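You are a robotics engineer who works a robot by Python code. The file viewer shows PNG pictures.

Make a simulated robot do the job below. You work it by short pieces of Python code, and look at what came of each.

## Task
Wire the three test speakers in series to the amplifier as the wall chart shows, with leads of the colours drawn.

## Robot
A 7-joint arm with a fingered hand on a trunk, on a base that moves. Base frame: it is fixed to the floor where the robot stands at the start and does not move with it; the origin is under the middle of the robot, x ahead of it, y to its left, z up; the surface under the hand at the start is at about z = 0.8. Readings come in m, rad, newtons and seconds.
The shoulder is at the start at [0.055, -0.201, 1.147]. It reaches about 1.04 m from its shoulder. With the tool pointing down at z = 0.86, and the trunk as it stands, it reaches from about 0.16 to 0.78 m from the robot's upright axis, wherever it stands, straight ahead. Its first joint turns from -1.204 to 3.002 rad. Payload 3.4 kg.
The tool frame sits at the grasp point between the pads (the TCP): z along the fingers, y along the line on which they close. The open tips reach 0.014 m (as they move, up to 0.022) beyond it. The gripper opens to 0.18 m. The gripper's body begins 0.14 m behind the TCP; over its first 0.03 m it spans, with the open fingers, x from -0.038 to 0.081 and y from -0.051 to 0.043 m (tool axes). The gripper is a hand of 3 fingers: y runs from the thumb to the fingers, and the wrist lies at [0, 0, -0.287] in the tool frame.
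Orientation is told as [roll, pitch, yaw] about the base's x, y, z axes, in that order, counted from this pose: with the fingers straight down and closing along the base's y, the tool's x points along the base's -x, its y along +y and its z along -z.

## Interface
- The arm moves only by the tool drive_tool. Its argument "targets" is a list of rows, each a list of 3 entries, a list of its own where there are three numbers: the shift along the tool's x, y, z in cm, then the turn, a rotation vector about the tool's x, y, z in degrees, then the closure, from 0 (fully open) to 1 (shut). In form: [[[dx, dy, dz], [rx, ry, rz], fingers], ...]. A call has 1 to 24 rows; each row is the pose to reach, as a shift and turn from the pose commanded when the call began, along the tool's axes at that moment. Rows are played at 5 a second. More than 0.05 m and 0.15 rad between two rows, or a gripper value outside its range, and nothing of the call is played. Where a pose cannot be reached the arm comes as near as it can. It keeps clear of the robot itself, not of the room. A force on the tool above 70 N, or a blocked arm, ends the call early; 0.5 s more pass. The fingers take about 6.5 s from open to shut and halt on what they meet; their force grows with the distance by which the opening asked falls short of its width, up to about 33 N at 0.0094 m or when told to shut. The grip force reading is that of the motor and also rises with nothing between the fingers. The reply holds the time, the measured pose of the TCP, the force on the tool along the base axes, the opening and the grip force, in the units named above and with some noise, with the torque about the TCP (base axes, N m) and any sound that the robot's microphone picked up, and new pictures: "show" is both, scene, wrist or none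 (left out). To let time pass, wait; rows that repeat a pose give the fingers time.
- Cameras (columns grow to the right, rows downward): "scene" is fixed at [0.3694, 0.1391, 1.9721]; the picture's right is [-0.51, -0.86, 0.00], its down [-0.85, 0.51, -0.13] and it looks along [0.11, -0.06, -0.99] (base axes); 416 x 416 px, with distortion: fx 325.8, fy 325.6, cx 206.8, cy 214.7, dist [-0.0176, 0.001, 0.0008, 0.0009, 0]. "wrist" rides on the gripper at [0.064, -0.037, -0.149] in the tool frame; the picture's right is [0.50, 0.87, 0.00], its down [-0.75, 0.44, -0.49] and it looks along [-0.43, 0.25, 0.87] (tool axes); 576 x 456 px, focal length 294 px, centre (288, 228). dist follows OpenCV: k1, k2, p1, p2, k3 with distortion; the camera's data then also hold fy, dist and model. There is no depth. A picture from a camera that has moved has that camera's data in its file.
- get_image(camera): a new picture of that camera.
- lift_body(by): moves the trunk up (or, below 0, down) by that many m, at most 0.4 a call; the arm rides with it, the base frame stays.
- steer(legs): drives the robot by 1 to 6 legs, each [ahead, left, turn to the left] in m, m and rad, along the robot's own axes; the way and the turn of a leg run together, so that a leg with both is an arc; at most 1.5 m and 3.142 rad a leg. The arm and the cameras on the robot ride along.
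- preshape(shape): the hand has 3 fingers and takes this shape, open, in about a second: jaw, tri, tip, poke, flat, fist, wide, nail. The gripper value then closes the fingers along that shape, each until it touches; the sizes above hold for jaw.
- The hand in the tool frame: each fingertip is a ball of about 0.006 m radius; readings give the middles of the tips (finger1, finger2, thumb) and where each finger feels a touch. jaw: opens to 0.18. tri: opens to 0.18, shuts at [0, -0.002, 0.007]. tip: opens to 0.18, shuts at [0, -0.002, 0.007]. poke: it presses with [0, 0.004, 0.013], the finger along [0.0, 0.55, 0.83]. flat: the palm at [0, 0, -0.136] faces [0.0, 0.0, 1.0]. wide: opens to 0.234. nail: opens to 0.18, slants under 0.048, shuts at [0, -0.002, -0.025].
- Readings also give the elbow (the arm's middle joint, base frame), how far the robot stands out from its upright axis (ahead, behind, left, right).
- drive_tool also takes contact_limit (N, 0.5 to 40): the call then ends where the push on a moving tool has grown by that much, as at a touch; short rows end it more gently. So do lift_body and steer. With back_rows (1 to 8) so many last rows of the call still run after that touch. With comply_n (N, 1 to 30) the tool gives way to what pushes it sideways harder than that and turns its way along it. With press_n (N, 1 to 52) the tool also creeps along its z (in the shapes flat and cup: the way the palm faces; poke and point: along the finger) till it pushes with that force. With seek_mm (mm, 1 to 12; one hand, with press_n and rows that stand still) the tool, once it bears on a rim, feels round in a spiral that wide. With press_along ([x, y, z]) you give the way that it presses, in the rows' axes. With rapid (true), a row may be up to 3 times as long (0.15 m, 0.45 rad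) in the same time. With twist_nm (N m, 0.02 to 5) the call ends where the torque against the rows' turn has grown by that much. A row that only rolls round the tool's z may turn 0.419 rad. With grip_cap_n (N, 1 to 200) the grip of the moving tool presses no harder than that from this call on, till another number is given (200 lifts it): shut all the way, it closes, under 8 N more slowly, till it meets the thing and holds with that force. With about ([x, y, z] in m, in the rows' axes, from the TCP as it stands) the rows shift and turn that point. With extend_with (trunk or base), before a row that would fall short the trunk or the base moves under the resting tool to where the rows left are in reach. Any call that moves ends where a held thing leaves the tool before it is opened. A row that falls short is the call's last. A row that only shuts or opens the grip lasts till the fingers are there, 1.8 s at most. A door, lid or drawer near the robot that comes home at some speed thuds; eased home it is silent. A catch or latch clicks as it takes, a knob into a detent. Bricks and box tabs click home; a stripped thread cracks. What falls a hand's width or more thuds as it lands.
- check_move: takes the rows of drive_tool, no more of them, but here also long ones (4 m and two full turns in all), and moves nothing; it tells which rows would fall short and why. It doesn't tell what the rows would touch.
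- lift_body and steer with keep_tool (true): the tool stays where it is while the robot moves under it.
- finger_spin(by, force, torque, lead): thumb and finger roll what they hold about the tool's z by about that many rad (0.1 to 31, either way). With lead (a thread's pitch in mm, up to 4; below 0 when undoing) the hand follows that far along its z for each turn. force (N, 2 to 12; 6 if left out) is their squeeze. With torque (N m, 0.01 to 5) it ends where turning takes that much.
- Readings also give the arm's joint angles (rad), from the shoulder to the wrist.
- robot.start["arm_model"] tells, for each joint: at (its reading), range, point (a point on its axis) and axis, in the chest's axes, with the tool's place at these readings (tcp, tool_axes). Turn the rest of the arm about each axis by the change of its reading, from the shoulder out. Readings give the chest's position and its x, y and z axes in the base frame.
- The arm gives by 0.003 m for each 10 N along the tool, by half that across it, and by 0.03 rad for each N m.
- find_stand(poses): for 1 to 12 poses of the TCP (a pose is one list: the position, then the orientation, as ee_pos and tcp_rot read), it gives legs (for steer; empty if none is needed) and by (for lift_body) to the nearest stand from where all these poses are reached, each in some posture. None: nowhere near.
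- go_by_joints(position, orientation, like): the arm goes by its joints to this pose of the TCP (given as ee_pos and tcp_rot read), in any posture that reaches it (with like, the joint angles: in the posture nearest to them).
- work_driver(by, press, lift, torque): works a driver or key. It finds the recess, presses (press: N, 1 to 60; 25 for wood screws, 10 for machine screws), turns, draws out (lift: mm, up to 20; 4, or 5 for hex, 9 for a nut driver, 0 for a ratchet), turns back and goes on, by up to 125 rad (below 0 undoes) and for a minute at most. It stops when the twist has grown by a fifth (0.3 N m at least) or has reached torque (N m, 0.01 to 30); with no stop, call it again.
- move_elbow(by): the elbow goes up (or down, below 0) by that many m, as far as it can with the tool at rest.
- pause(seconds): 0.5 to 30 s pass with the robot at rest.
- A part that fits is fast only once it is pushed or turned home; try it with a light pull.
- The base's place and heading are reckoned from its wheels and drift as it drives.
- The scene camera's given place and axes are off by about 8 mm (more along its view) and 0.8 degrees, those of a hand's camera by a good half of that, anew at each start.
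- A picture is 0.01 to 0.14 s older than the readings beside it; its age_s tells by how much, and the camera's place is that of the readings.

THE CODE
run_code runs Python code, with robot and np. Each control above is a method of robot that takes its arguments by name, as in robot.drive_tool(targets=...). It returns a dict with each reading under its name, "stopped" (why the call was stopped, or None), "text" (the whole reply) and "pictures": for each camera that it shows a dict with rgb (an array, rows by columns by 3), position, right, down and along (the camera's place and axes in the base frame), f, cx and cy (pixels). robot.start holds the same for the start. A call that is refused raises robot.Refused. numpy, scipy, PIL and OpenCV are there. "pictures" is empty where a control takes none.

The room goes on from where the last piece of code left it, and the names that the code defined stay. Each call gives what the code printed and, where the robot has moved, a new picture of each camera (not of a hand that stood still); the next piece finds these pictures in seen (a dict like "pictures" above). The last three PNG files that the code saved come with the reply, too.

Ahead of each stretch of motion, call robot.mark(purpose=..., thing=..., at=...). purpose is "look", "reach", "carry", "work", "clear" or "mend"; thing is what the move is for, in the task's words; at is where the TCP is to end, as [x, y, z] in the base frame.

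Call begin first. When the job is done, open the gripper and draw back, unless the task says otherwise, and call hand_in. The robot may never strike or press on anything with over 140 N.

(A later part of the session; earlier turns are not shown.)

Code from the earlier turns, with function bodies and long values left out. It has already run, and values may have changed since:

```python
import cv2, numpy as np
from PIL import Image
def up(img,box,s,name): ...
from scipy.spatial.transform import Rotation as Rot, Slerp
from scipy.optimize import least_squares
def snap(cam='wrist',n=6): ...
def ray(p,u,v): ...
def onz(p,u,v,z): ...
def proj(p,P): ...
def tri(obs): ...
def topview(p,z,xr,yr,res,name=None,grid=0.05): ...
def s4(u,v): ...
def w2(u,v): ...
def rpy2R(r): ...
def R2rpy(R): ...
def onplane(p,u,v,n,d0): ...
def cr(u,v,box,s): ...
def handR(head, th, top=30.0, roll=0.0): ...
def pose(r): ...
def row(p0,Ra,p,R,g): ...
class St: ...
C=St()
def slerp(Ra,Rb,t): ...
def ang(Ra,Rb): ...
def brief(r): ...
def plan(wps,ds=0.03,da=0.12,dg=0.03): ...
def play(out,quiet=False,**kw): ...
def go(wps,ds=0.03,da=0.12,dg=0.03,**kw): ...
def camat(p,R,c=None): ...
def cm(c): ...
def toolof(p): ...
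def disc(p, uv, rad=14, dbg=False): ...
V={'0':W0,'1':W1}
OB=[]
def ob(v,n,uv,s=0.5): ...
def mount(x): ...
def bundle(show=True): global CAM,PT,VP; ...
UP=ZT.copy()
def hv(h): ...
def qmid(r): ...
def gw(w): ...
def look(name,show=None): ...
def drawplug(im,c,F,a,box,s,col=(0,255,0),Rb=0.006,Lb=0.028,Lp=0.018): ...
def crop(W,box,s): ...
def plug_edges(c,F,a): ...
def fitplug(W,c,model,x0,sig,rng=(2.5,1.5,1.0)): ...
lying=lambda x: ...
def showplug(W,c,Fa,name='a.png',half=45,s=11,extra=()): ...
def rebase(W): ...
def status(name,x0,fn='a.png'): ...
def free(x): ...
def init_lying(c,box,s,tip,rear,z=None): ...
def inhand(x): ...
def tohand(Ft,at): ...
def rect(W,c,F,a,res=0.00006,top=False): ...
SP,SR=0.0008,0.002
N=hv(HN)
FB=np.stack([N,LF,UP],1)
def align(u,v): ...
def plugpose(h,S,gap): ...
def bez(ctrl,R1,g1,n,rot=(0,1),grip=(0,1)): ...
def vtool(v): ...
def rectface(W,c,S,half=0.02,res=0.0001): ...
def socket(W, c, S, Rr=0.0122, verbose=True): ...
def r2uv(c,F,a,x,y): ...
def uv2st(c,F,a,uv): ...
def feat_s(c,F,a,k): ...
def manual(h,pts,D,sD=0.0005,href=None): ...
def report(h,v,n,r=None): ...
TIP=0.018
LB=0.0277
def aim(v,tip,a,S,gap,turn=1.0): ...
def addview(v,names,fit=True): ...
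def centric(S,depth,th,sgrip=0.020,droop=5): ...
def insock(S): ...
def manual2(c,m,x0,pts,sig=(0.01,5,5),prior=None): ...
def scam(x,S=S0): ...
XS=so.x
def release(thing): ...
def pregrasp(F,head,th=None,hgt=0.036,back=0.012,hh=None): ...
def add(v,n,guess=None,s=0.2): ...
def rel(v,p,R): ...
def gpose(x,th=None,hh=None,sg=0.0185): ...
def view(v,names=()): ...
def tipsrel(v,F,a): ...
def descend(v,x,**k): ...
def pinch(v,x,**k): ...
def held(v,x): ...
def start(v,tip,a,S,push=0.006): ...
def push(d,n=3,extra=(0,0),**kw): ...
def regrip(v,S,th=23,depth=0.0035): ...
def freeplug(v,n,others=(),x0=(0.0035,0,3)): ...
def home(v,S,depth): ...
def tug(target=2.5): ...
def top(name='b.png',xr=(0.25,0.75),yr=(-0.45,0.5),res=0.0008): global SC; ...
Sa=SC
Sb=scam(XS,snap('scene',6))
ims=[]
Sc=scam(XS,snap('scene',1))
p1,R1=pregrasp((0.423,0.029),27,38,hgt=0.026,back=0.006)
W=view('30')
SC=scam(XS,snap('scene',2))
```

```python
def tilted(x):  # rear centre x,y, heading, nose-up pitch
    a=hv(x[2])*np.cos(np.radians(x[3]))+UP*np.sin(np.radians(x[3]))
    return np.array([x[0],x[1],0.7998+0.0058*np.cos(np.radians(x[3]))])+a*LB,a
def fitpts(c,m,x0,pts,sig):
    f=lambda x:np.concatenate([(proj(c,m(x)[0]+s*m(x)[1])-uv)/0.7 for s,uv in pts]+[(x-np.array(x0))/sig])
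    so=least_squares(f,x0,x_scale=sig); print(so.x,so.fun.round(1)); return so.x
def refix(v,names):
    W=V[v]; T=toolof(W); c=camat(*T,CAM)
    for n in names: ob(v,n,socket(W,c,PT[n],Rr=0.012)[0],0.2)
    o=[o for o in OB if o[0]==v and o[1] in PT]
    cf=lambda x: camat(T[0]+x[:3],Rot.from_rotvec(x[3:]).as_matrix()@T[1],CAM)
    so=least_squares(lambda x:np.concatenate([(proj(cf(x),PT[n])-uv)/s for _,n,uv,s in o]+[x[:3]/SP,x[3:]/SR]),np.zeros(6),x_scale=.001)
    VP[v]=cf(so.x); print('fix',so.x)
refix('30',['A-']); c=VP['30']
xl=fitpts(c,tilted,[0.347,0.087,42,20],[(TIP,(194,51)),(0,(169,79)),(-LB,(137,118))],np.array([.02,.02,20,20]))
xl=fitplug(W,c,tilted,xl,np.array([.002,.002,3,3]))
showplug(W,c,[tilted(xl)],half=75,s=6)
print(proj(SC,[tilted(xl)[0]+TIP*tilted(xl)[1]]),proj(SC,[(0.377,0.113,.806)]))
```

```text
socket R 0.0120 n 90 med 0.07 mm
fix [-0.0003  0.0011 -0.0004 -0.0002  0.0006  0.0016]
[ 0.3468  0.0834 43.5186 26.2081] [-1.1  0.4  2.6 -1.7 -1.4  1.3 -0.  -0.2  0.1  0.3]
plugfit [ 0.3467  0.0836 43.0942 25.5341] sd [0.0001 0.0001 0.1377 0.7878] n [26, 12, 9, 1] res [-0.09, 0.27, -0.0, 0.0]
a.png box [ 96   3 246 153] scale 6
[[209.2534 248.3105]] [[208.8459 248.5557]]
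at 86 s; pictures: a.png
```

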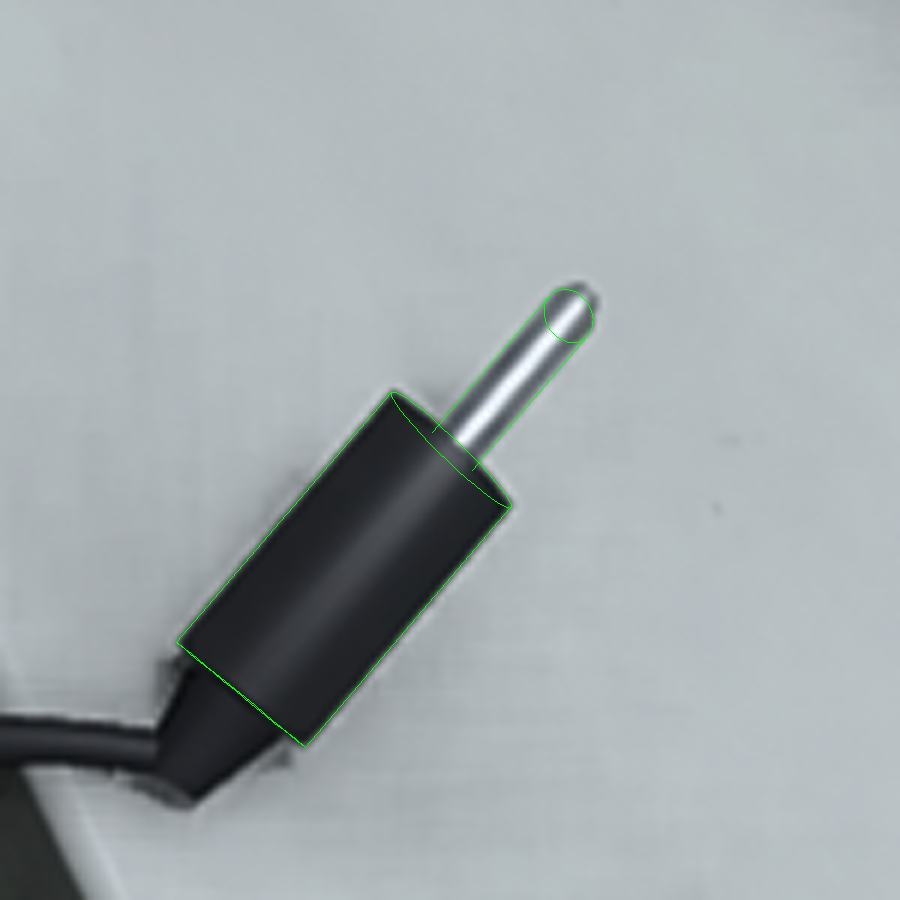

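```python
def aslying(xl): 
    F=np.array([xl[0],xl[1],0])+hv(xl[2])*LB; return [F[0],F[1],xl[2]]
TH=33
p,R=rel('30',*gpose(aslying(xl),hh=xl[2]-3,sg=0.018))
robot.mark(purpose='reach',thing='black lead, first plug',at=list(p))
ph=p+UP*0.014
r=play(bez([C.p+[-0.012,0.015,0.02],ph+UP*0.035,ph],R,gw(0.032),7,rot=(0,0.8)))
W=view('31',['A-'])
xl=fitplug(W,VP['31'],tilted,xl,np.array([.003,.003,3,3]),rng=(4,2.5,1.5,1)); tipsrel('31',*tilted(xl))
showplug(W,VP['31'],[tilted(xl)],half=60,s=8)
```

```text
{'stopped': None, 'clock': 87.4, 'ee_pos': [0.3533, 0.0898, 0.8305], 'tcp_rot': [0.664, 0.812, -1.623], 'contact_force': [0.6, -0.8, -0.3], 'torque': [0.03, -0.02, -0.01], 'gripper_width': 0.0315, 'gripper_force': 0.0, 'fingertips': [[0.0192, 0.0108, 0.0068], [-0.02, 0.011, 0.0066], [0.0001, -0.0224, 0.0076]], 'joint angles': [0.609, 0.682, -1.869, 2.293, -0.586, -1.138, 2.4], 'elbow': [0.1931, -0.4189, 0.9876], "joints allow a turn about the tool's z of": [1.396, -5.934]}
  err [-0.0005 -0.0018 -0.0003] 0.0061
31 tool [0.3525 0.0892 0.8297] -cmd [-0.0014 -0.0024 -0.0012] [ 0.0028 -0.0048 -0.0025]
socket R 0.0119 n 42 med 0.32 mm
A- [-0.  -0.1  0. ]
pose fix [-0.      0.0001 -0.     -0.      0.      0.0001] true-cmd [-0.0014 -0.0023 -0.0012]
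plugfit [ 0.3464  0.0836 43.0335 25.52  ] sd [0.0001 0.0001 0.587  1.1052] n [26, 12, 9, 2] res [0.12, 0.31, 0.02, -0.19]
tips rel plug [[12.7, -0.6, 24.4], [-17.1, -19.5, 7.4], [-14.2, 19.4, 5.8]]
a.png box [221 143 341 263] scale 8
at 87 s; pictures: scene, wrist, a.png
```

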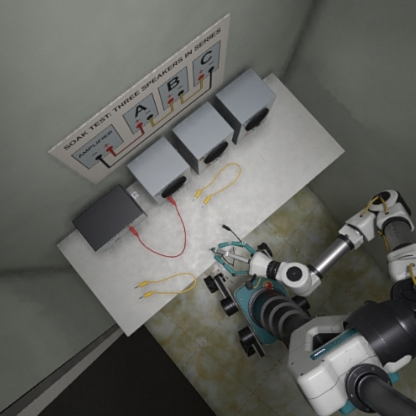

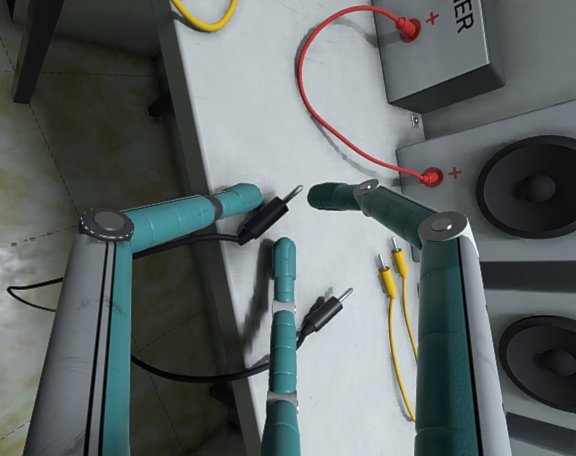

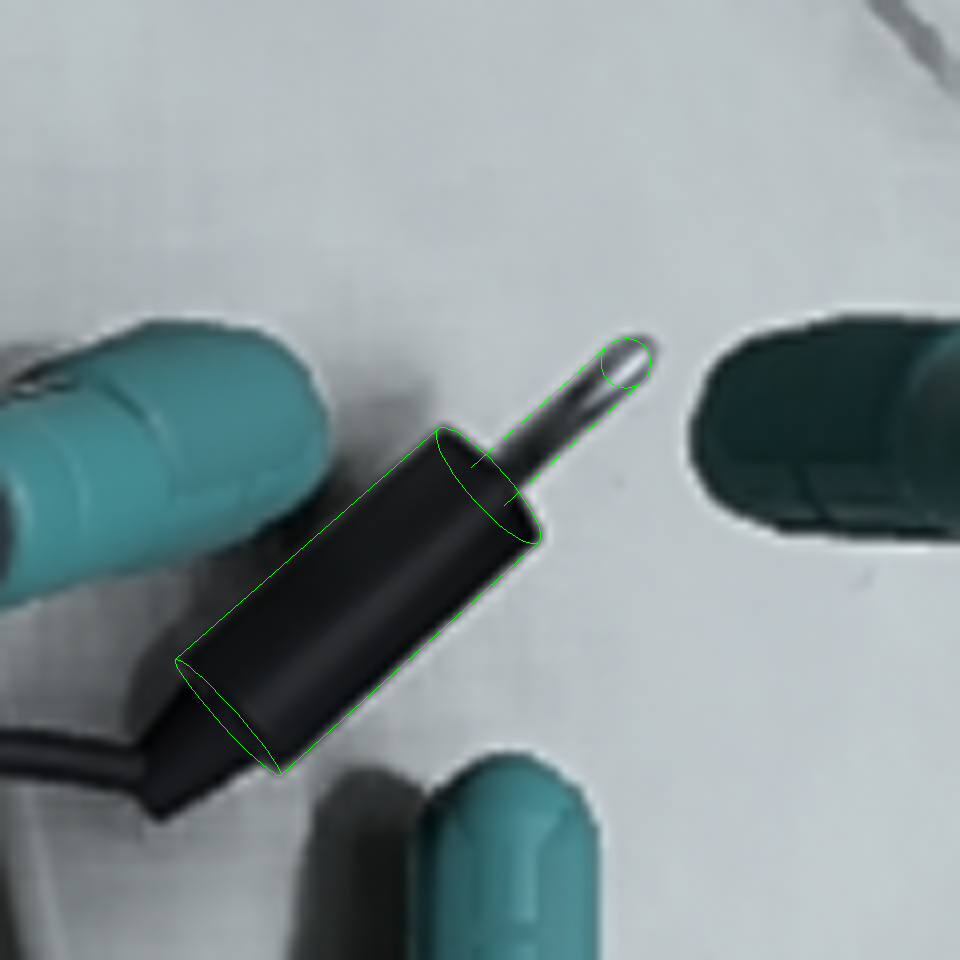

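```python
OB[:]=[o for o in OB if o[0]!='31']
p,R=rel('31',*gpose(aslying(xl),hh=xl[2]-2,sg=0.0175))
r=go([(p+UP*0.005,R,gw(0.027),2),(p+UP*0.0015,R,gw(0.018),2),(p,R,gw(0.011),2),(None,None,None,3)],grip_cap_n=6)
W=view('32')
showplug(W,VP['32'],[tilted([*xl[:3],5])],half=60,s=8); tipsrel('32',*tilted([*xl[:3],5]))
```

```text
{'stopped': None, 'clock': 89.6, 'ee_pos': [0.354, 0.0897, 0.8167], 'tcp_rot': [0.651, 0.817, -1.614], 'contact_force': [0.1, 0.0, 0.4], 'mean force': [-0.11, -0.01, 0.88], 'torque': [-0.01, -0.02, -0.01], 'gripper_width': 0.0162, 'gripper_force': 4.0, 'fingertips': [[0.0099, 0.0057, 0.0062], [-0.0083, 0.0071, 0.0056], [0.0001, -0.0134, 0.0062]], 'touch': [[0.0076, 0.0049, 0.0112], [-0.0072, 0.0028, 0.006], [-0.0026, -0.0085, 0.0055]], 'joint angles': [0.602, 0.696, -1.862, 2.253, -0.595, -1.07, 2.417], 'elbow': [0.1923, -0.4242, 0.9902], "joints allow a turn about the tool's z of": [1.571, -5.934]}
  err [ 0.0004 -0.0018  0.0007] 0.0074
32 tool [0.3541 0.0907 0.8144] -cmd [ 0.0006 -0.0008 -0.0016] [0.007  0.0002 0.0011]
pose fix [0. 0. 0. 0. 0. 0.] true-cmd [ 0.0006 -0.0008 -0.0016]
a.png box [229 142 349 262] scale 8
tips rel plug [[-4.6, -0.5, 13.0], [-14.6, -10.4, 1.5], [-15.3, 11.6, -1.1]]
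at 90 s; pictures: scene, wrist, a.png
```

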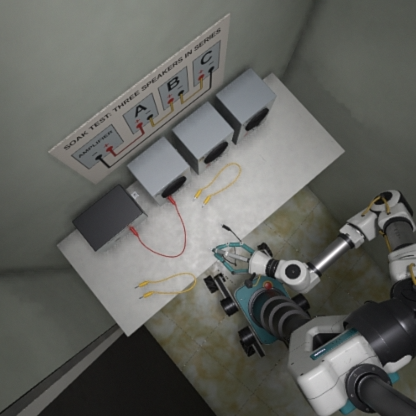

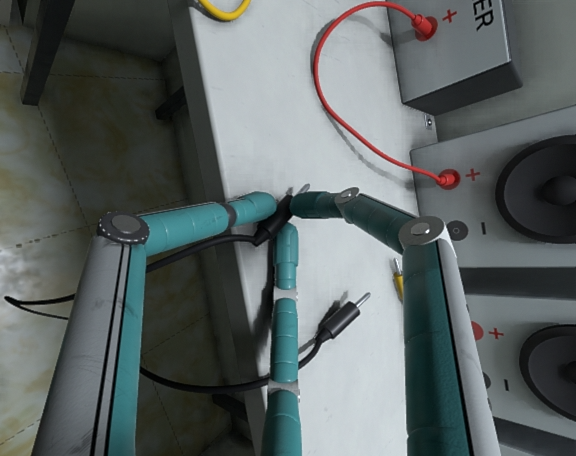

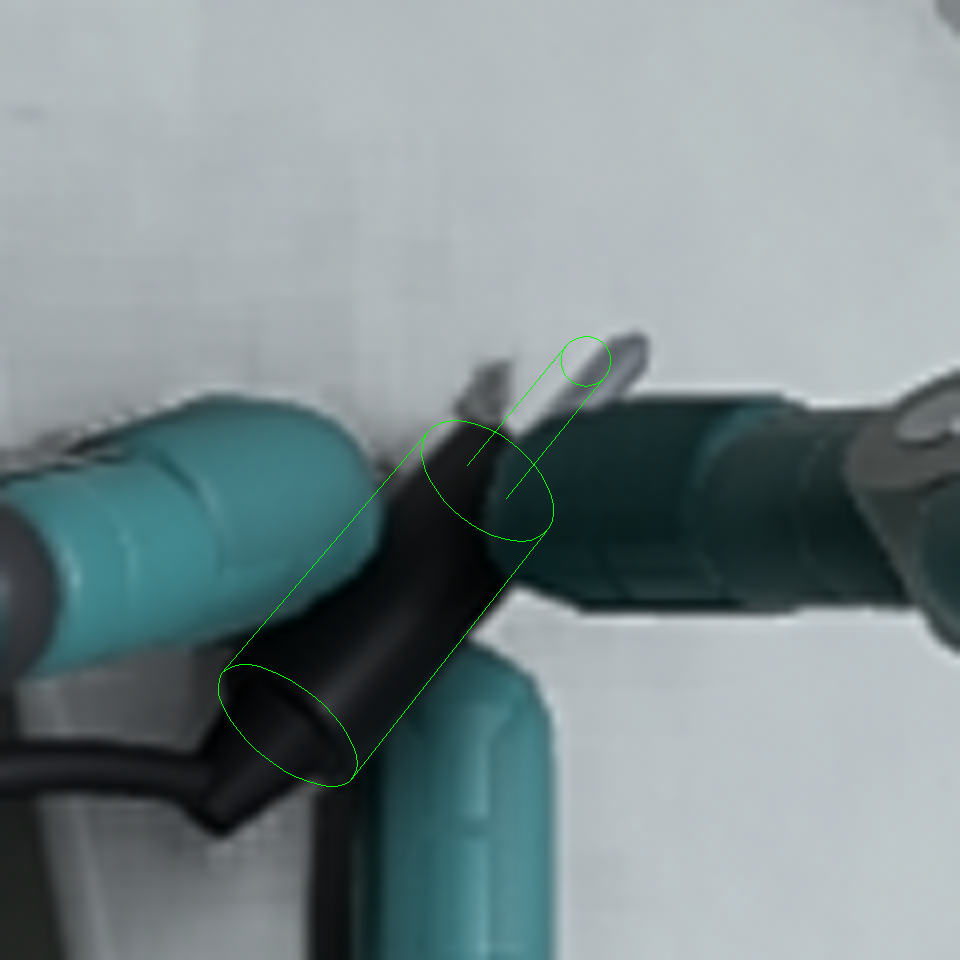

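```python
c=VP['32']; b=(229,142)
xq=fitpts(c,tilted,[*xl[:3],10],[(TIP,cr(643,337,b,8)),(-LB,cr(290,730,b,8))],np.array([.003,.003,5,8]))
F,a=tilted(xq); p_,R_=vtool('32'); h=tohand(R_.T@(F-p_),R_.T@a); D=np.linalg.norm(F-a*0.017-c['position']); print(h,D)
def carry(v,h,n,ctrl,rows,thing,gap=0.008,rot=(0,0.85)):
    p1,R1=rel(v,*plugpose(h,PT[n],gap))
    ps=C.p.copy(); lift=plan([(ps+UP*0.003,None,None,1),(ps+UP*0.008,None,None,1)])
    C.p=lift[-1][0]; out=lift+bez(ctrl(C.p,p1)+[p1],R1,None,rows,rot=rot); C.p=ps
    t=robot.check_move(targets=[row(C.p,C.R,*o) for o in out])['text']; print(t); assert t.startswith('every')
    robot.mark(purpose='carry',thing=thing,at=list(p1))
    return play(out)
r=carry('32',h,'M-',lambda p0,p1:[p0+[0.07,0.02,0.045],np.array([0.48,0.24,0.91]),p1-N*0.04+UP*0.035],20,'black lead, first plug to amplifier -',gap=0.01)
W=view('33',['M-'])
Image.fromarray(rect(W,CAM,*inhand(h))).save('a.png'); report(h,'33','M-'); top()
```

```text
[ 0.3468  0.0833 43.3316 11.0091] [-0.   0.  -0.  -0.   0.1 -0.1  0.1  0.1]
[ 0.0061 -0.0003  0.016  44.0584 -2.1297] 0.17365231245032706
every row is in reach
fingertips at the last pose, as now bent (base frame): [[0.533, 0.361, 0.852], [0.524, 0.349, 0.841], [0.52, 0.37, 0.839]]
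{'stopped': None, 'clock': 95.8, 'ee_pos': [0.5206, 0.3586, 0.8474], 'tcp_rot': [0.481, 0.669, -2.311], 'contact_force': [-0.2, -0.5, -0.1], 'torque': [0.01, 0.01, 0.04], 'gripper_width': 0.015, 'gripper_force': 6.4, 'fingertips': [[0.0089, 0.0049, 0.0065], [-0.0097, 0.0063, 0.0059], [0.0003, -0.0136, 0.0073]], 'touch': [[0.0069, 0.0035, 0.0122], [-0.0082, 0.0017, 0.006], [-0.0027, -0.0088, 0.0068]], 'joint angles': [0.771, -0.393, -1.566, 1.244, -0.059, -1.543, 2.512], 'elbow': [0.2613, -0.0219, 1.0033], "joints allow a turn about the tool's z of": [0.175, -5.934]}
  err [-0.001  -0.0024 -0.001 ] 0.0055
33 tool [0.522  0.3587 0.8463] -cmd [ 0.0004 -0.0024 -0.002 ] [ 0.0037 -0.0049  0.0046]
socket R 0.0119 n 90 med 0.07 mm
M- [-0.   0.2 -0.8]
pose fix [ 0.0004 -0.0003  0.0004  0.     -0.0001 -0.0001] true-cmd [ 0.0007 -0.0027 -0.0016]
angle to sight 59.7
socket R 0.0119 n 90 med 0.06 mm
tip-socket (in,left,up) mm [-10.2  -1.8   0.1] axis yaw,pitch [0.3 0.1]
fingers rel plug [[-4.1, 0.4, 9.5], [-15.6, -10.0, -0.8], [-14.6, 12.1, -3.5]]
at 96 s; pictures: scene, wrist, a.png, b.png
```

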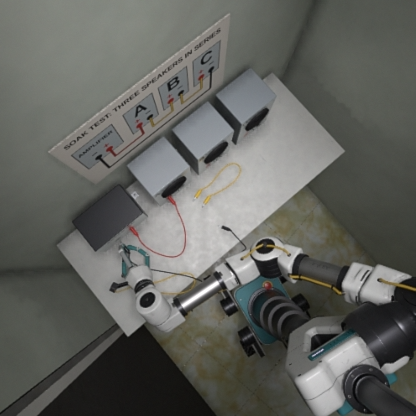

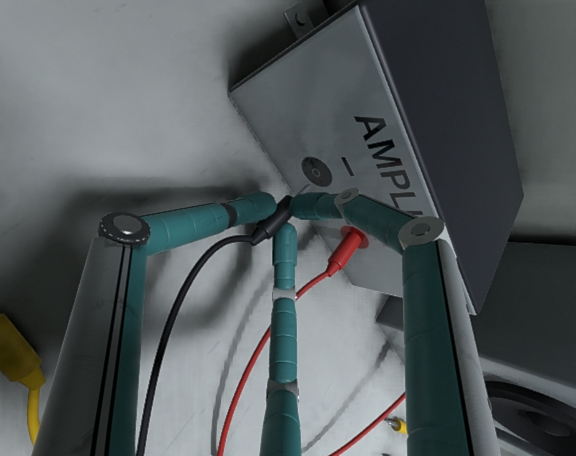

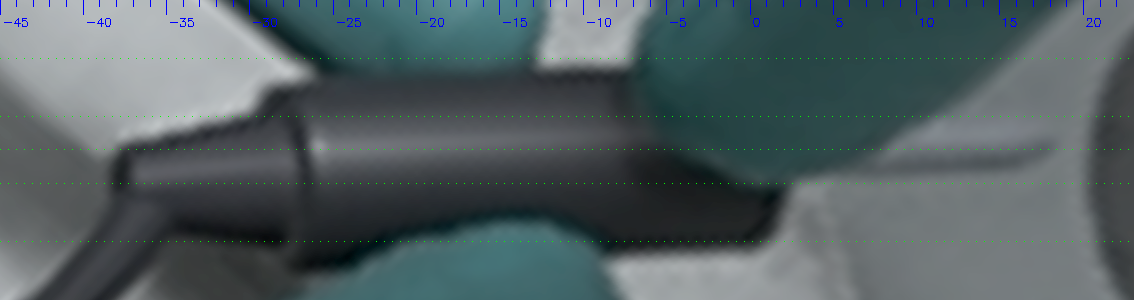

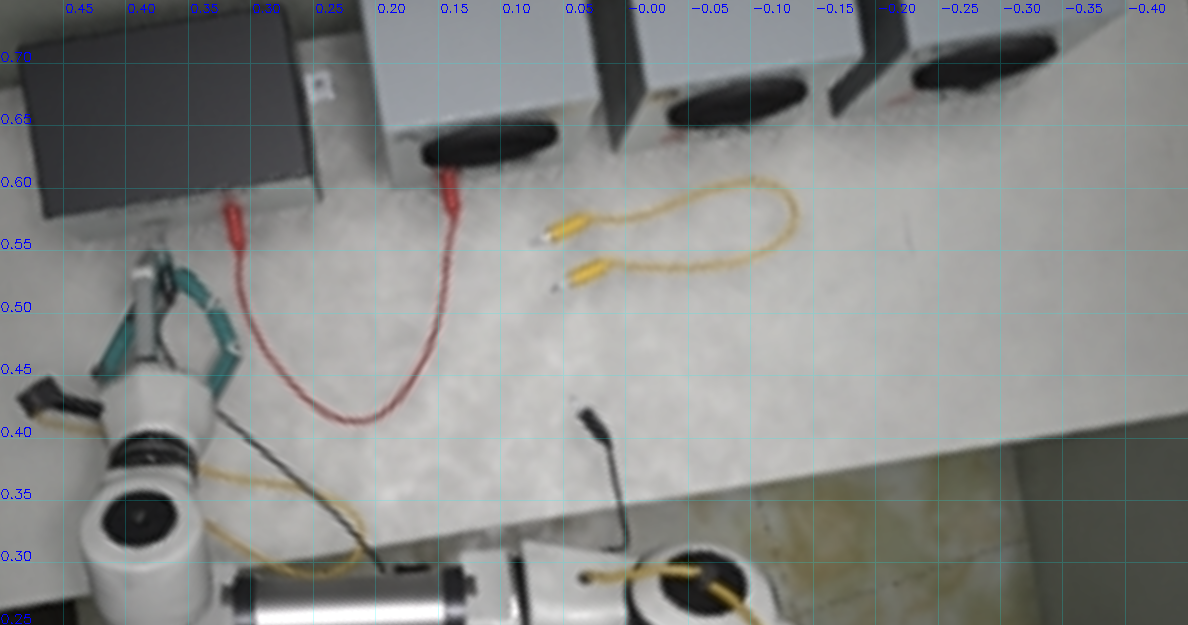

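```python
h=manual(h,[('c',130,185),('c',298,179),('c',610,162),('c',900,142),('c',1000,137),('crease',306,177),('boot',130,183),('front',793,160),('tip',1060,133)],D)
tip,a,S=report(h,'33','M-')
Image.fromarray(rect(W,CAM,*inhand(h))).save('a.png')
```

```text
h [ 0.0061 -0.0006  0.0154 48.1794 -0.4425] res [-0.6  0.5  0.7 -0.4 -0.2  0.5  0.4 -1.5  0.6  0.3  0.7  0.3]
socket R 0.0119 n 90 med 0.06 mm
tip-socket (in,left,up) mm [-10.7  -2.    1.8] axis yaw,pitch [-1.4  4.2]
fingers rel plug [[-2.9, -0.3, 9.4], [-14.9, -10.8, -0.4], [-14.7, 11.4, -2.5]]
angle to sight 62.8
at 96 s; pictures: a.png
```

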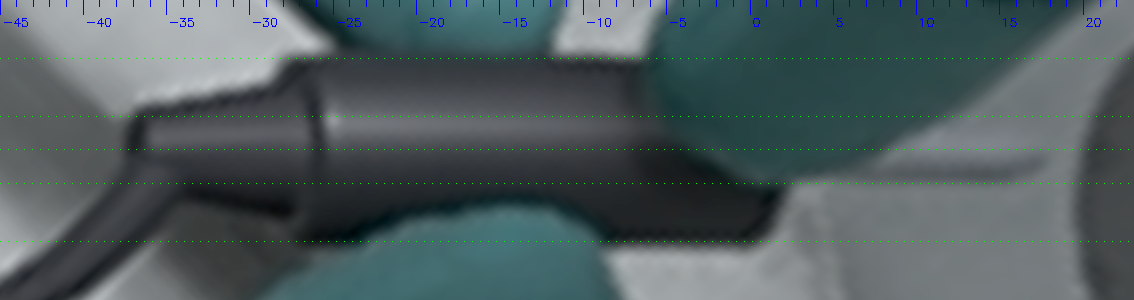

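```python
p1,R1=aim('33',tip,a,S,0.0018,0.8)
robot.mark(purpose='work',thing='black plug into amplifier -',at=list(p1+N*0.02))
r=go([(p1,R1,None,3)])
W=view('34',['M-']); report(h,'34','M-')
Image.fromarray(rect(W,CAM,*inhand(h))).save('a.png')
```

```text
{'stopped': None, 'clock': 96.8, 'ee_pos': [0.5298, 0.3613, 0.8484], 'tcp_rot': [0.433, 0.625, -2.328], 'contact_force': [-0.3, 0.8, -0.2], 'torque': [0.01, -0.02, 0.01], 'gripper_width': 0.015, 'gripper_force': 6.2, 'fingertips': [[0.0089, 0.0049, 0.0065], [-0.0097, 0.0063, 0.0059], [0.0003, -0.0136, 0.0073]], 'touch': [[0.0077, 0.004, 0.0121], [-0.0083, 0.002, 0.006], [-0.002, -0.009, 0.0069]], 'joint angles': [0.791, -0.405, -1.517, 1.223, 0.005, -1.529, 2.456], 'elbow': [0.2634, -0.0204, 1.012], "joints allow a turn about the tool's z of": [0.524, -5.934]}
  err [-0.0007 -0.0026 -0.0001] 0.0083
34 tool [0.5303 0.3619 0.8479] -cmd [-0.0003 -0.0019 -0.0006] [ 0.0051 -0.0032 -0.0023]
socket R 0.0119 n 67 med 0.09 mm
M- [-0.   0.9 -0.6]
pose fix [ 0.0002 -0.0009  0.0005 -0.     -0.0001 -0.0002] true-cmd [-0.0001 -0.0029 -0.0001]
socket R 0.0119 n 67 med 0.09 mm
tip-socket (in,left,up) mm [-2.6 -0.2  1.4] axis yaw,pitch [-0.7  0.8]
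fingers rel plug [[-2.9, -0.3, 9.4], [-14.9, -10.8, -0.4], [-14.7, 11.4, -2.5]]
angle to sight 62.8
at 97 s; pictures: scene, wrist, a.png
```

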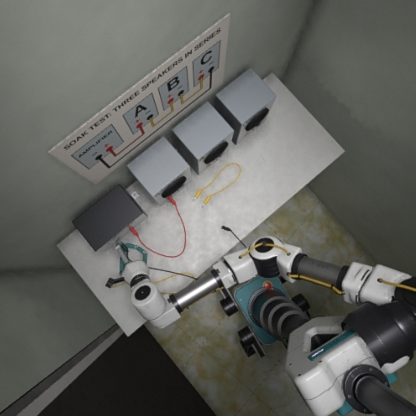

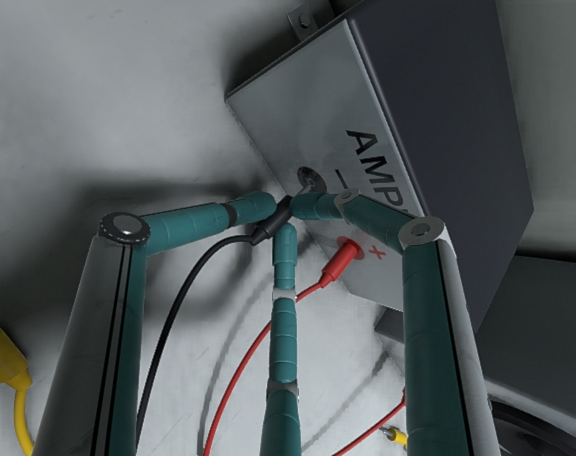

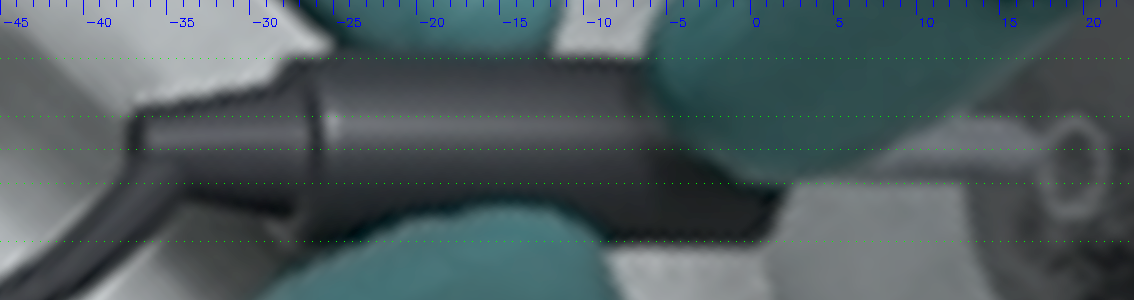

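```python
tip,a,S=report(h,'34','M-')
r=start('34',tip,a,S,0.007)
W=view('35',['M-']); tip,a,S=report(h,'35','M-')
Image.fromarray(np.vstack([rect(W,CAM,*inhand(h)),rect(W,VP['35'],*insock(S)([0.0035,0,0]))])).save('a.png')
```

```text
socket R 0.0119 n 67 med 0.09 mm
tip-socket (in,left,up) mm [-2.6 -0.2  1.4] axis yaw,pitch [-0.7  0.8]
fingers rel plug [[-2.9, -0.3, 9.4], [-14.9, -10.8, -0.4], [-14.7, 11.4, -2.5]]
corr [ 1.6  0.2 -1.4]
None force [-3.0307 -0.5776  0.05  ] grip 5.9 0.0161 None [0.276, -0.0199, 1.0234]
35 tool [0.5378 0.3639 0.846 ] -cmd [-0.0021 -0.0018 -0.001 ] [ 0.0045 -0.0037 -0.003 ]
socket R 0.0120 n 51 med 0.09 mm
M- [ 0.  -0.1 -2.5]
pose fix [ 0.0011 -0.0004  0.001   0.     -0.0002 -0.0001] true-cmd [-0.0011 -0.0023 -0.0001]
socket R 0.0119 n 51 med 0.08 mm
tip-socket (in,left,up) mm [6.1 0.7 0.1] axis yaw,pitch [-0.7  0.8]
fingers rel plug [[-3.6, -0.2, 10.6], [-15.7, -9.9, -0.5], [-14.7, 11.4, -2.5]]
angle to sight 62.8
angle to sight 63.1
at 99 s; pictures: scene, wrist, a.png
```

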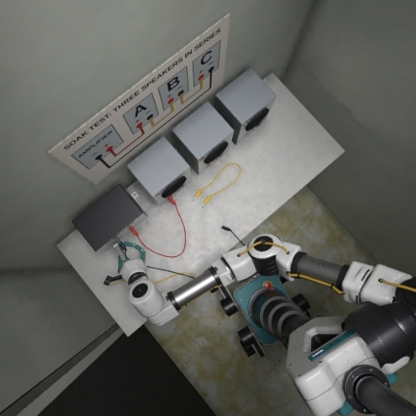

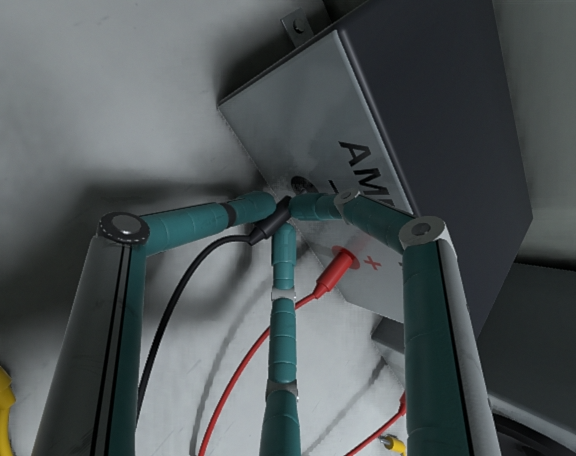

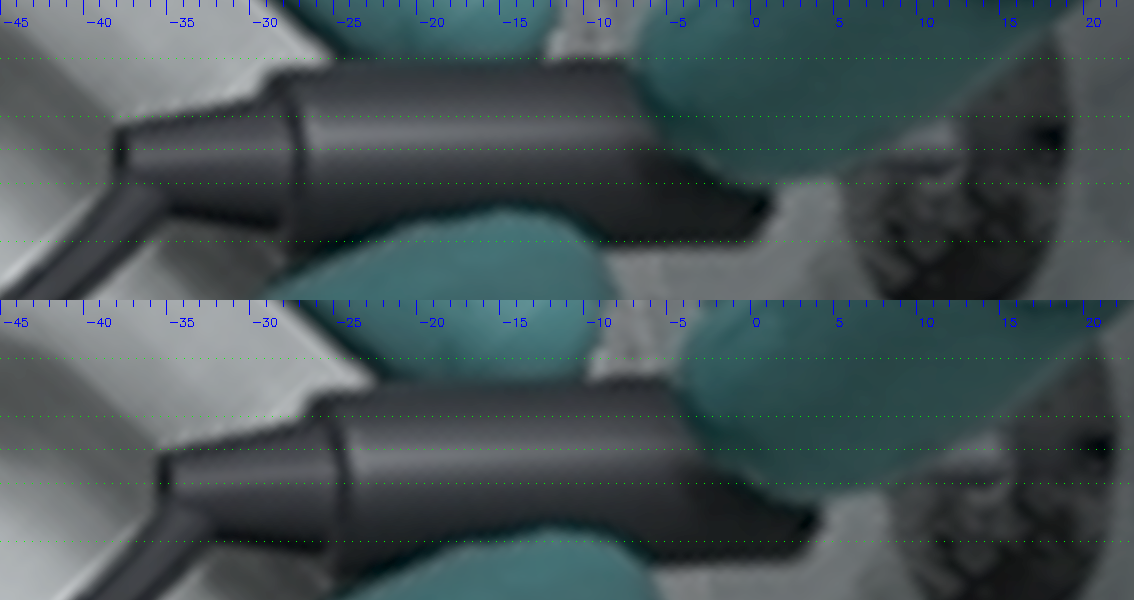

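```python
def regrip(v,S,th=23,depth=0.0035):
    pn,Rn=centric(S,depth,th,sgrip=0.019,droop=2.0); p_,R_=vtool(v); pc0,Rc0=V[v]['cmd']
    pc,Rc=pn+(pc0-p_),Rn@R_.T@Rc0
    out=plan([(C.p-N*0.001,None,gw(0.024),2),(None,None,None,1),(pc,Rc,gw(0.024),5)])
    t=robot.check_move(targets=[row(C.p,C.R,*o) for o in out]+[row(C.p,C.R,pc+N*0.022,Rc,1)])['text']; assert t.startswith('every'),t
    r=play(out,quiet=True); print(r['stopped'],r['elbow'],r['joint angles'],r.get('heard')); return r
r=regrip('34',S,24,0.005)
S,xs=freeplug('36','M-',x0=(0.005,2,4))
```

```text
None [0.2558, -0.0399, 0.9896] [0.745, -0.342, -1.789, 1.161, -0.382, -1.435, 2.763] None
36 tool [0.5276 0.3601 0.8414] -cmd [-0.     -0.0036 -0.0003] [ 0.0041 -0.002   0.0015]
socket R 0.0118 n 46 med 0.05 mm
M- [ 0.  -0.3 -0.4]
pose fix [ 0.0002  0.0002  0.0003  0.     -0.0001  0.    ] true-cmd [ 0.0002 -0.0034 -0.0001]
socket R 0.0118 n 46 med 0.07 mm
plugfit [ 0.0036 -0.8869 -0.5161] sd [0.0003 0.4706 0.7342] n [23, 4, 5, 3] res [0.25, 0.27, -0.16, 0.26]
tips rel plug [[-10.4, -0.5, 14.0], [-21.4, -16.3, -9.8], [-21.8, 14.2, -10.2]]
angle to sight 39.0
at 102 s; pictures: scene, wrist, a.png, b.png
```

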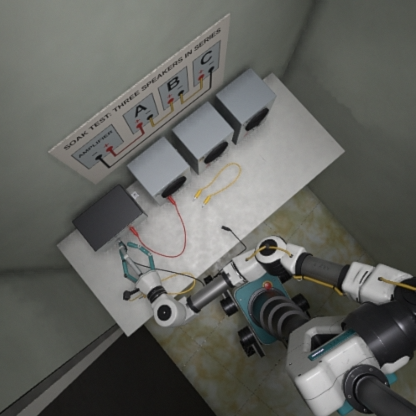

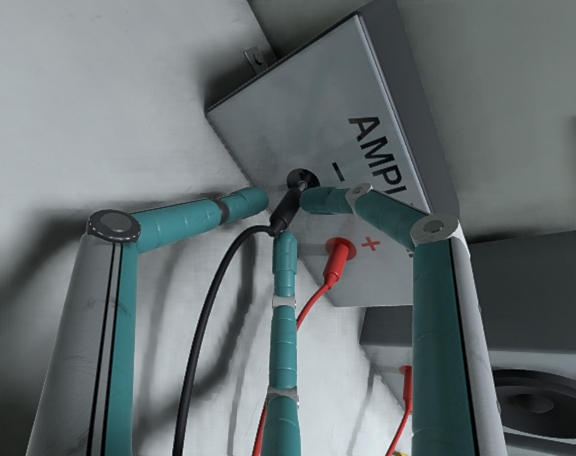

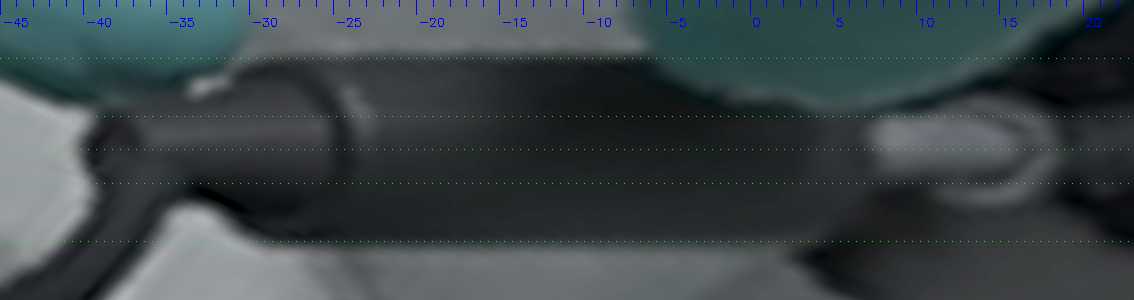

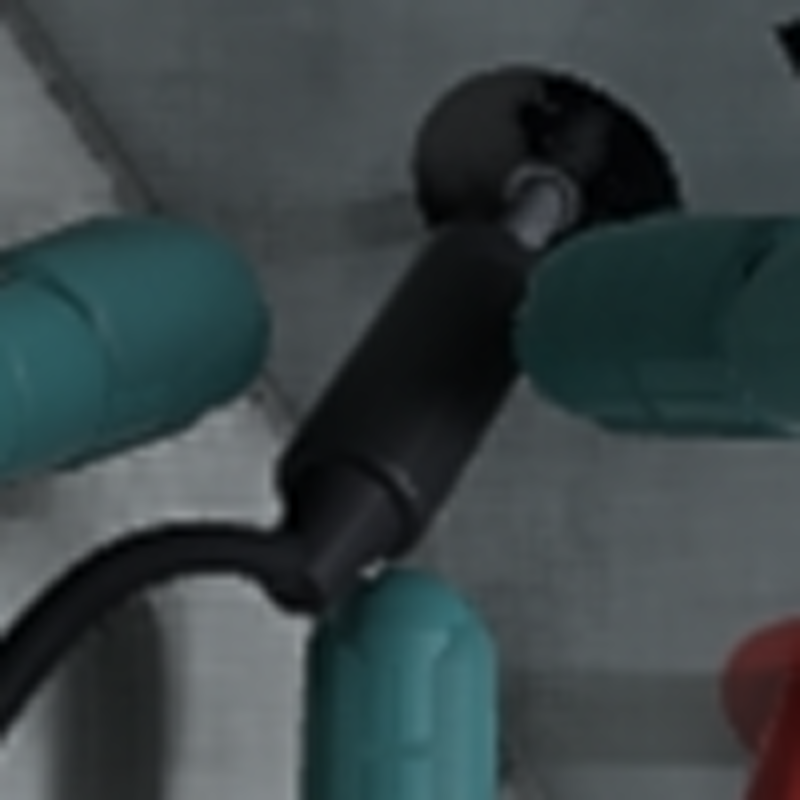

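```python
def finish(v,S,depth,thing):
    r=home(v,S,depth)
    f=-(np.array(r.get('mean force',r['contact_force']))@N)
    if r.get('heard')!='snap' or f<8: print('NOT SURE HOME'); return False
    if tug()<1: print('PULL TOO LOW'); return False
    r=release(thing); return True
def seated(v,n):
    W=view(v,[n]); Image.fromarray(rect(W,VP[v],*insock(PT[n])([0.018,0,0]))).save('a.png'); top(); return W
ok=finish('36',S,0.0042,'black plug in amplifier -')
W=seated('37','M-')
```

```text
grip centre [-31.8  -0.5  -1.2]
force [-0.1853 -0.6683  0.93  ] grip 10.5 [[0.0074, 0.0049, 0.0049], [-0.0091, 0.0062, 0.0055], [0.0005, -0.011, 0.004]] [[0.0054, 0.0022, 0.0071], [-0.0063, 0.0034, 0.0047], [-0.0008, -0.0072, 0.0054]]
None force [-11.9637  -2.4493   1.79  ] grip 14.5 0.0168 heard snap elbow [0.2582, -0.036, 0.9908]
pull [5.1334 0.5936 1.52  ] None
{'stopped': None, 'clock': 108.4, 'ee_pos': [0.5188, 0.3593, 0.8791], 'tcp_rot': [0.844, 0.91, -2.016], 'contact_force': [0.0, 0.5, -0.8], 'torque': [0.02, -0.01, 0.0], 'gripper_width': 0.0334, 'gripper_force': 0.0, 'fingertips': [[0.0201, 0.011, 0.007], [-0.0193, 0.0105, 0.0067], [0.0003, -0.0225, 0.0075]], 'joint angles': [0.757, -0.333, -1.747, 1.269, -0.379, -1.51, 2.69], 'elbow': [0.2606, -0.0424, 0.9903], "joints allow a turn about the tool's z of": [0.524, -6.109]}
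  err [ 0.0024 -0.003   0.0009] 0.0044
37 tool [0.5183 0.3586 0.8768] -cmd [ 0.0019 -0.0037 -0.0013] [ 0.005  -0.0035 -0.0015]
socket R 0.0120 n 65 med 0.07 mm
M- [ 0.  -0.4 -1.3]
pose fix [ 0.0006  0.0002  0.0007  0.0001 -0.0003  0.    ] true-cmd [ 0.0025 -0.0035 -0.0006]
angle to sight 42.2
at 108 s; pictures: scene, wrist, a.png, b.png
```

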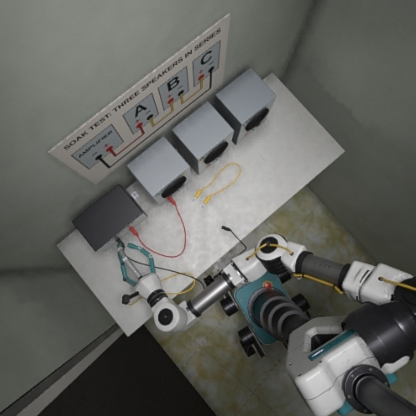

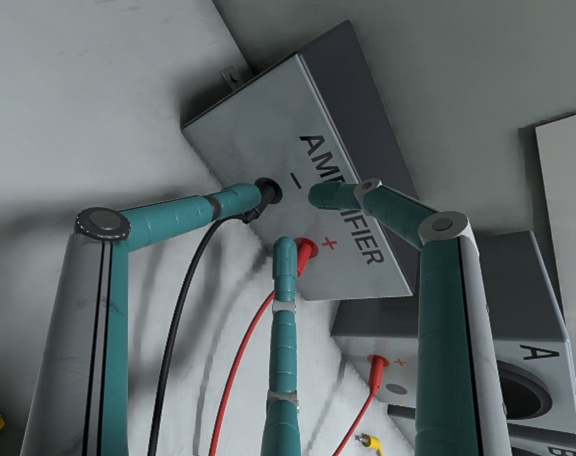

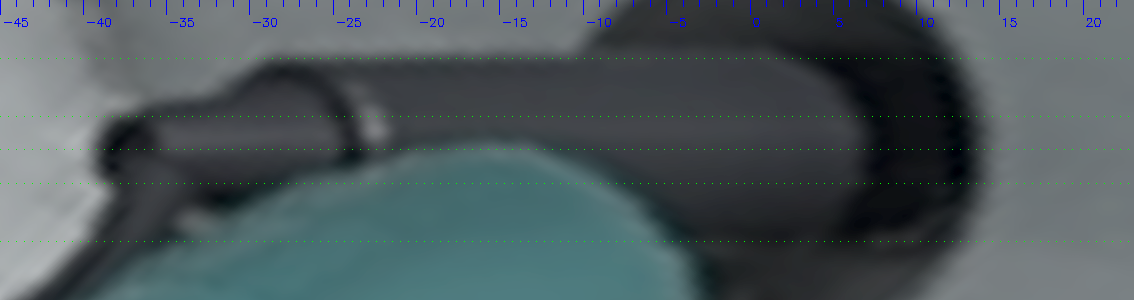

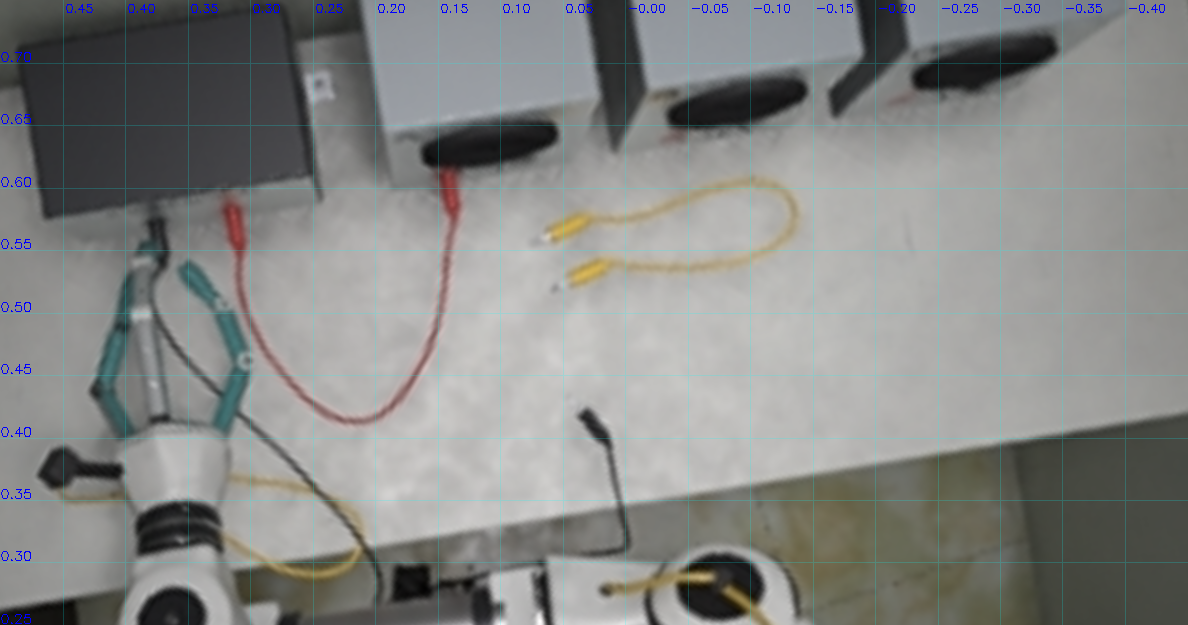

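```python
def tug(target=2.5):
    f=-(np.array(C.last.get('mean force',C.last['contact_force']))@N)
    r=go([(C.p-N*(f*0.00055+0.0036),None,None,2),(None,None,None,2)],quiet=True)
    f=np.array(r['mean force'])@FB; print('pull',f,r.get('heard')); return f[0]
xl=fitpts(VP['30'],tilted,[0.40,0.016,27,24],[(TIP,cr(700,376,(209,136),8)),(0,cr(555,512,(209,136),8)),(-LB,cr(325,728,(209,136),8))],np.array([.02,.02,20,5]))
xl=fitplug(V['30'],VP['30'],tilted,xl,np.array([.002,.002,3,3]))
F,a=tilted(xl); print(onz(SC,*proj(SC,F+a*TIP),.806),onz(SC,*proj(SC,F-a*0.037),.806))
Image.fromarray(topview(SC,0.806,(0.37,0.46),(-0.02,0.07),0.00015,None,0.01)).save('b.png')
xl[2]+=8
p,R=rel('37',*gpose(aslying(xl),sg=0.018))
robot.mark(purpose='reach',thing='black lead, second plug',at=list(p))
ph=p+UP*0.028
r=play(bez([C.p+[-0.04,-0.05,0.02],ph+[0.0,0.04,0.055],ph],R,gw(0.034),14,rot=(0,0.9)))
W=view('38')
showplug(W,VP['38'],[tilted(xl)],half=60,s=8)
```

```text
[ 0.4001  0.0131 31.1689 19.1597] [ 0.1 -0.1  0.3 -0.2 -0.3  0.3  0.  -0.1  0.2 -1. ]
plugfit [ 0.3996  0.0129 31.77   20.8341] sd [0.0001 0.0001 0.4232 0.8103] n [21, 12, 9, 3] res [0.28, 0.24, 0.06, -0.13]
[0.4369 0.034  0.806 ] [0.3921 0.0088 0.806 ]
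{'stopped': None, 'clock': 112.5, 'ee_pos': [0.402, 0.0206, 0.8426], 'tcp_rot': [0.658, 0.817, -1.631], 'contact_force': [0.0, 0.1, 0.9], 'torque': [0.02, -0.03, 0.0], 'gripper_width': 0.0334, 'gripper_force': 0.0, 'fingertips': [[0.0201, 0.011, 0.007], [-0.0204, 0.0111, 0.0073], [0.0003, -0.0225, 0.0075]], 'joint angles': [0.801, 0.899, -1.927, 2.321, -0.548, -0.942, 2.52], 'elbow': [0.2044, -0.4849, 1.0625], "joints allow a turn about the tool's z of": [2.269, -5.934]}
  err [-0.0009 -0.0006 -0.0009] 0.0105
38 tool [0.4003 0.0201 0.8419] -cmd [-0.0026 -0.0011 -0.0017] [ 0.0075 -0.0031 -0.0011]
pose fix [0. 0. 0. 0. 0. 0.] true-cmd [-0.0026 -0.0011 -0.0017]
a.png box [214 150 334 270] scale 8
at 113 s; pictures: scene, wrist, b.png, a.png
```

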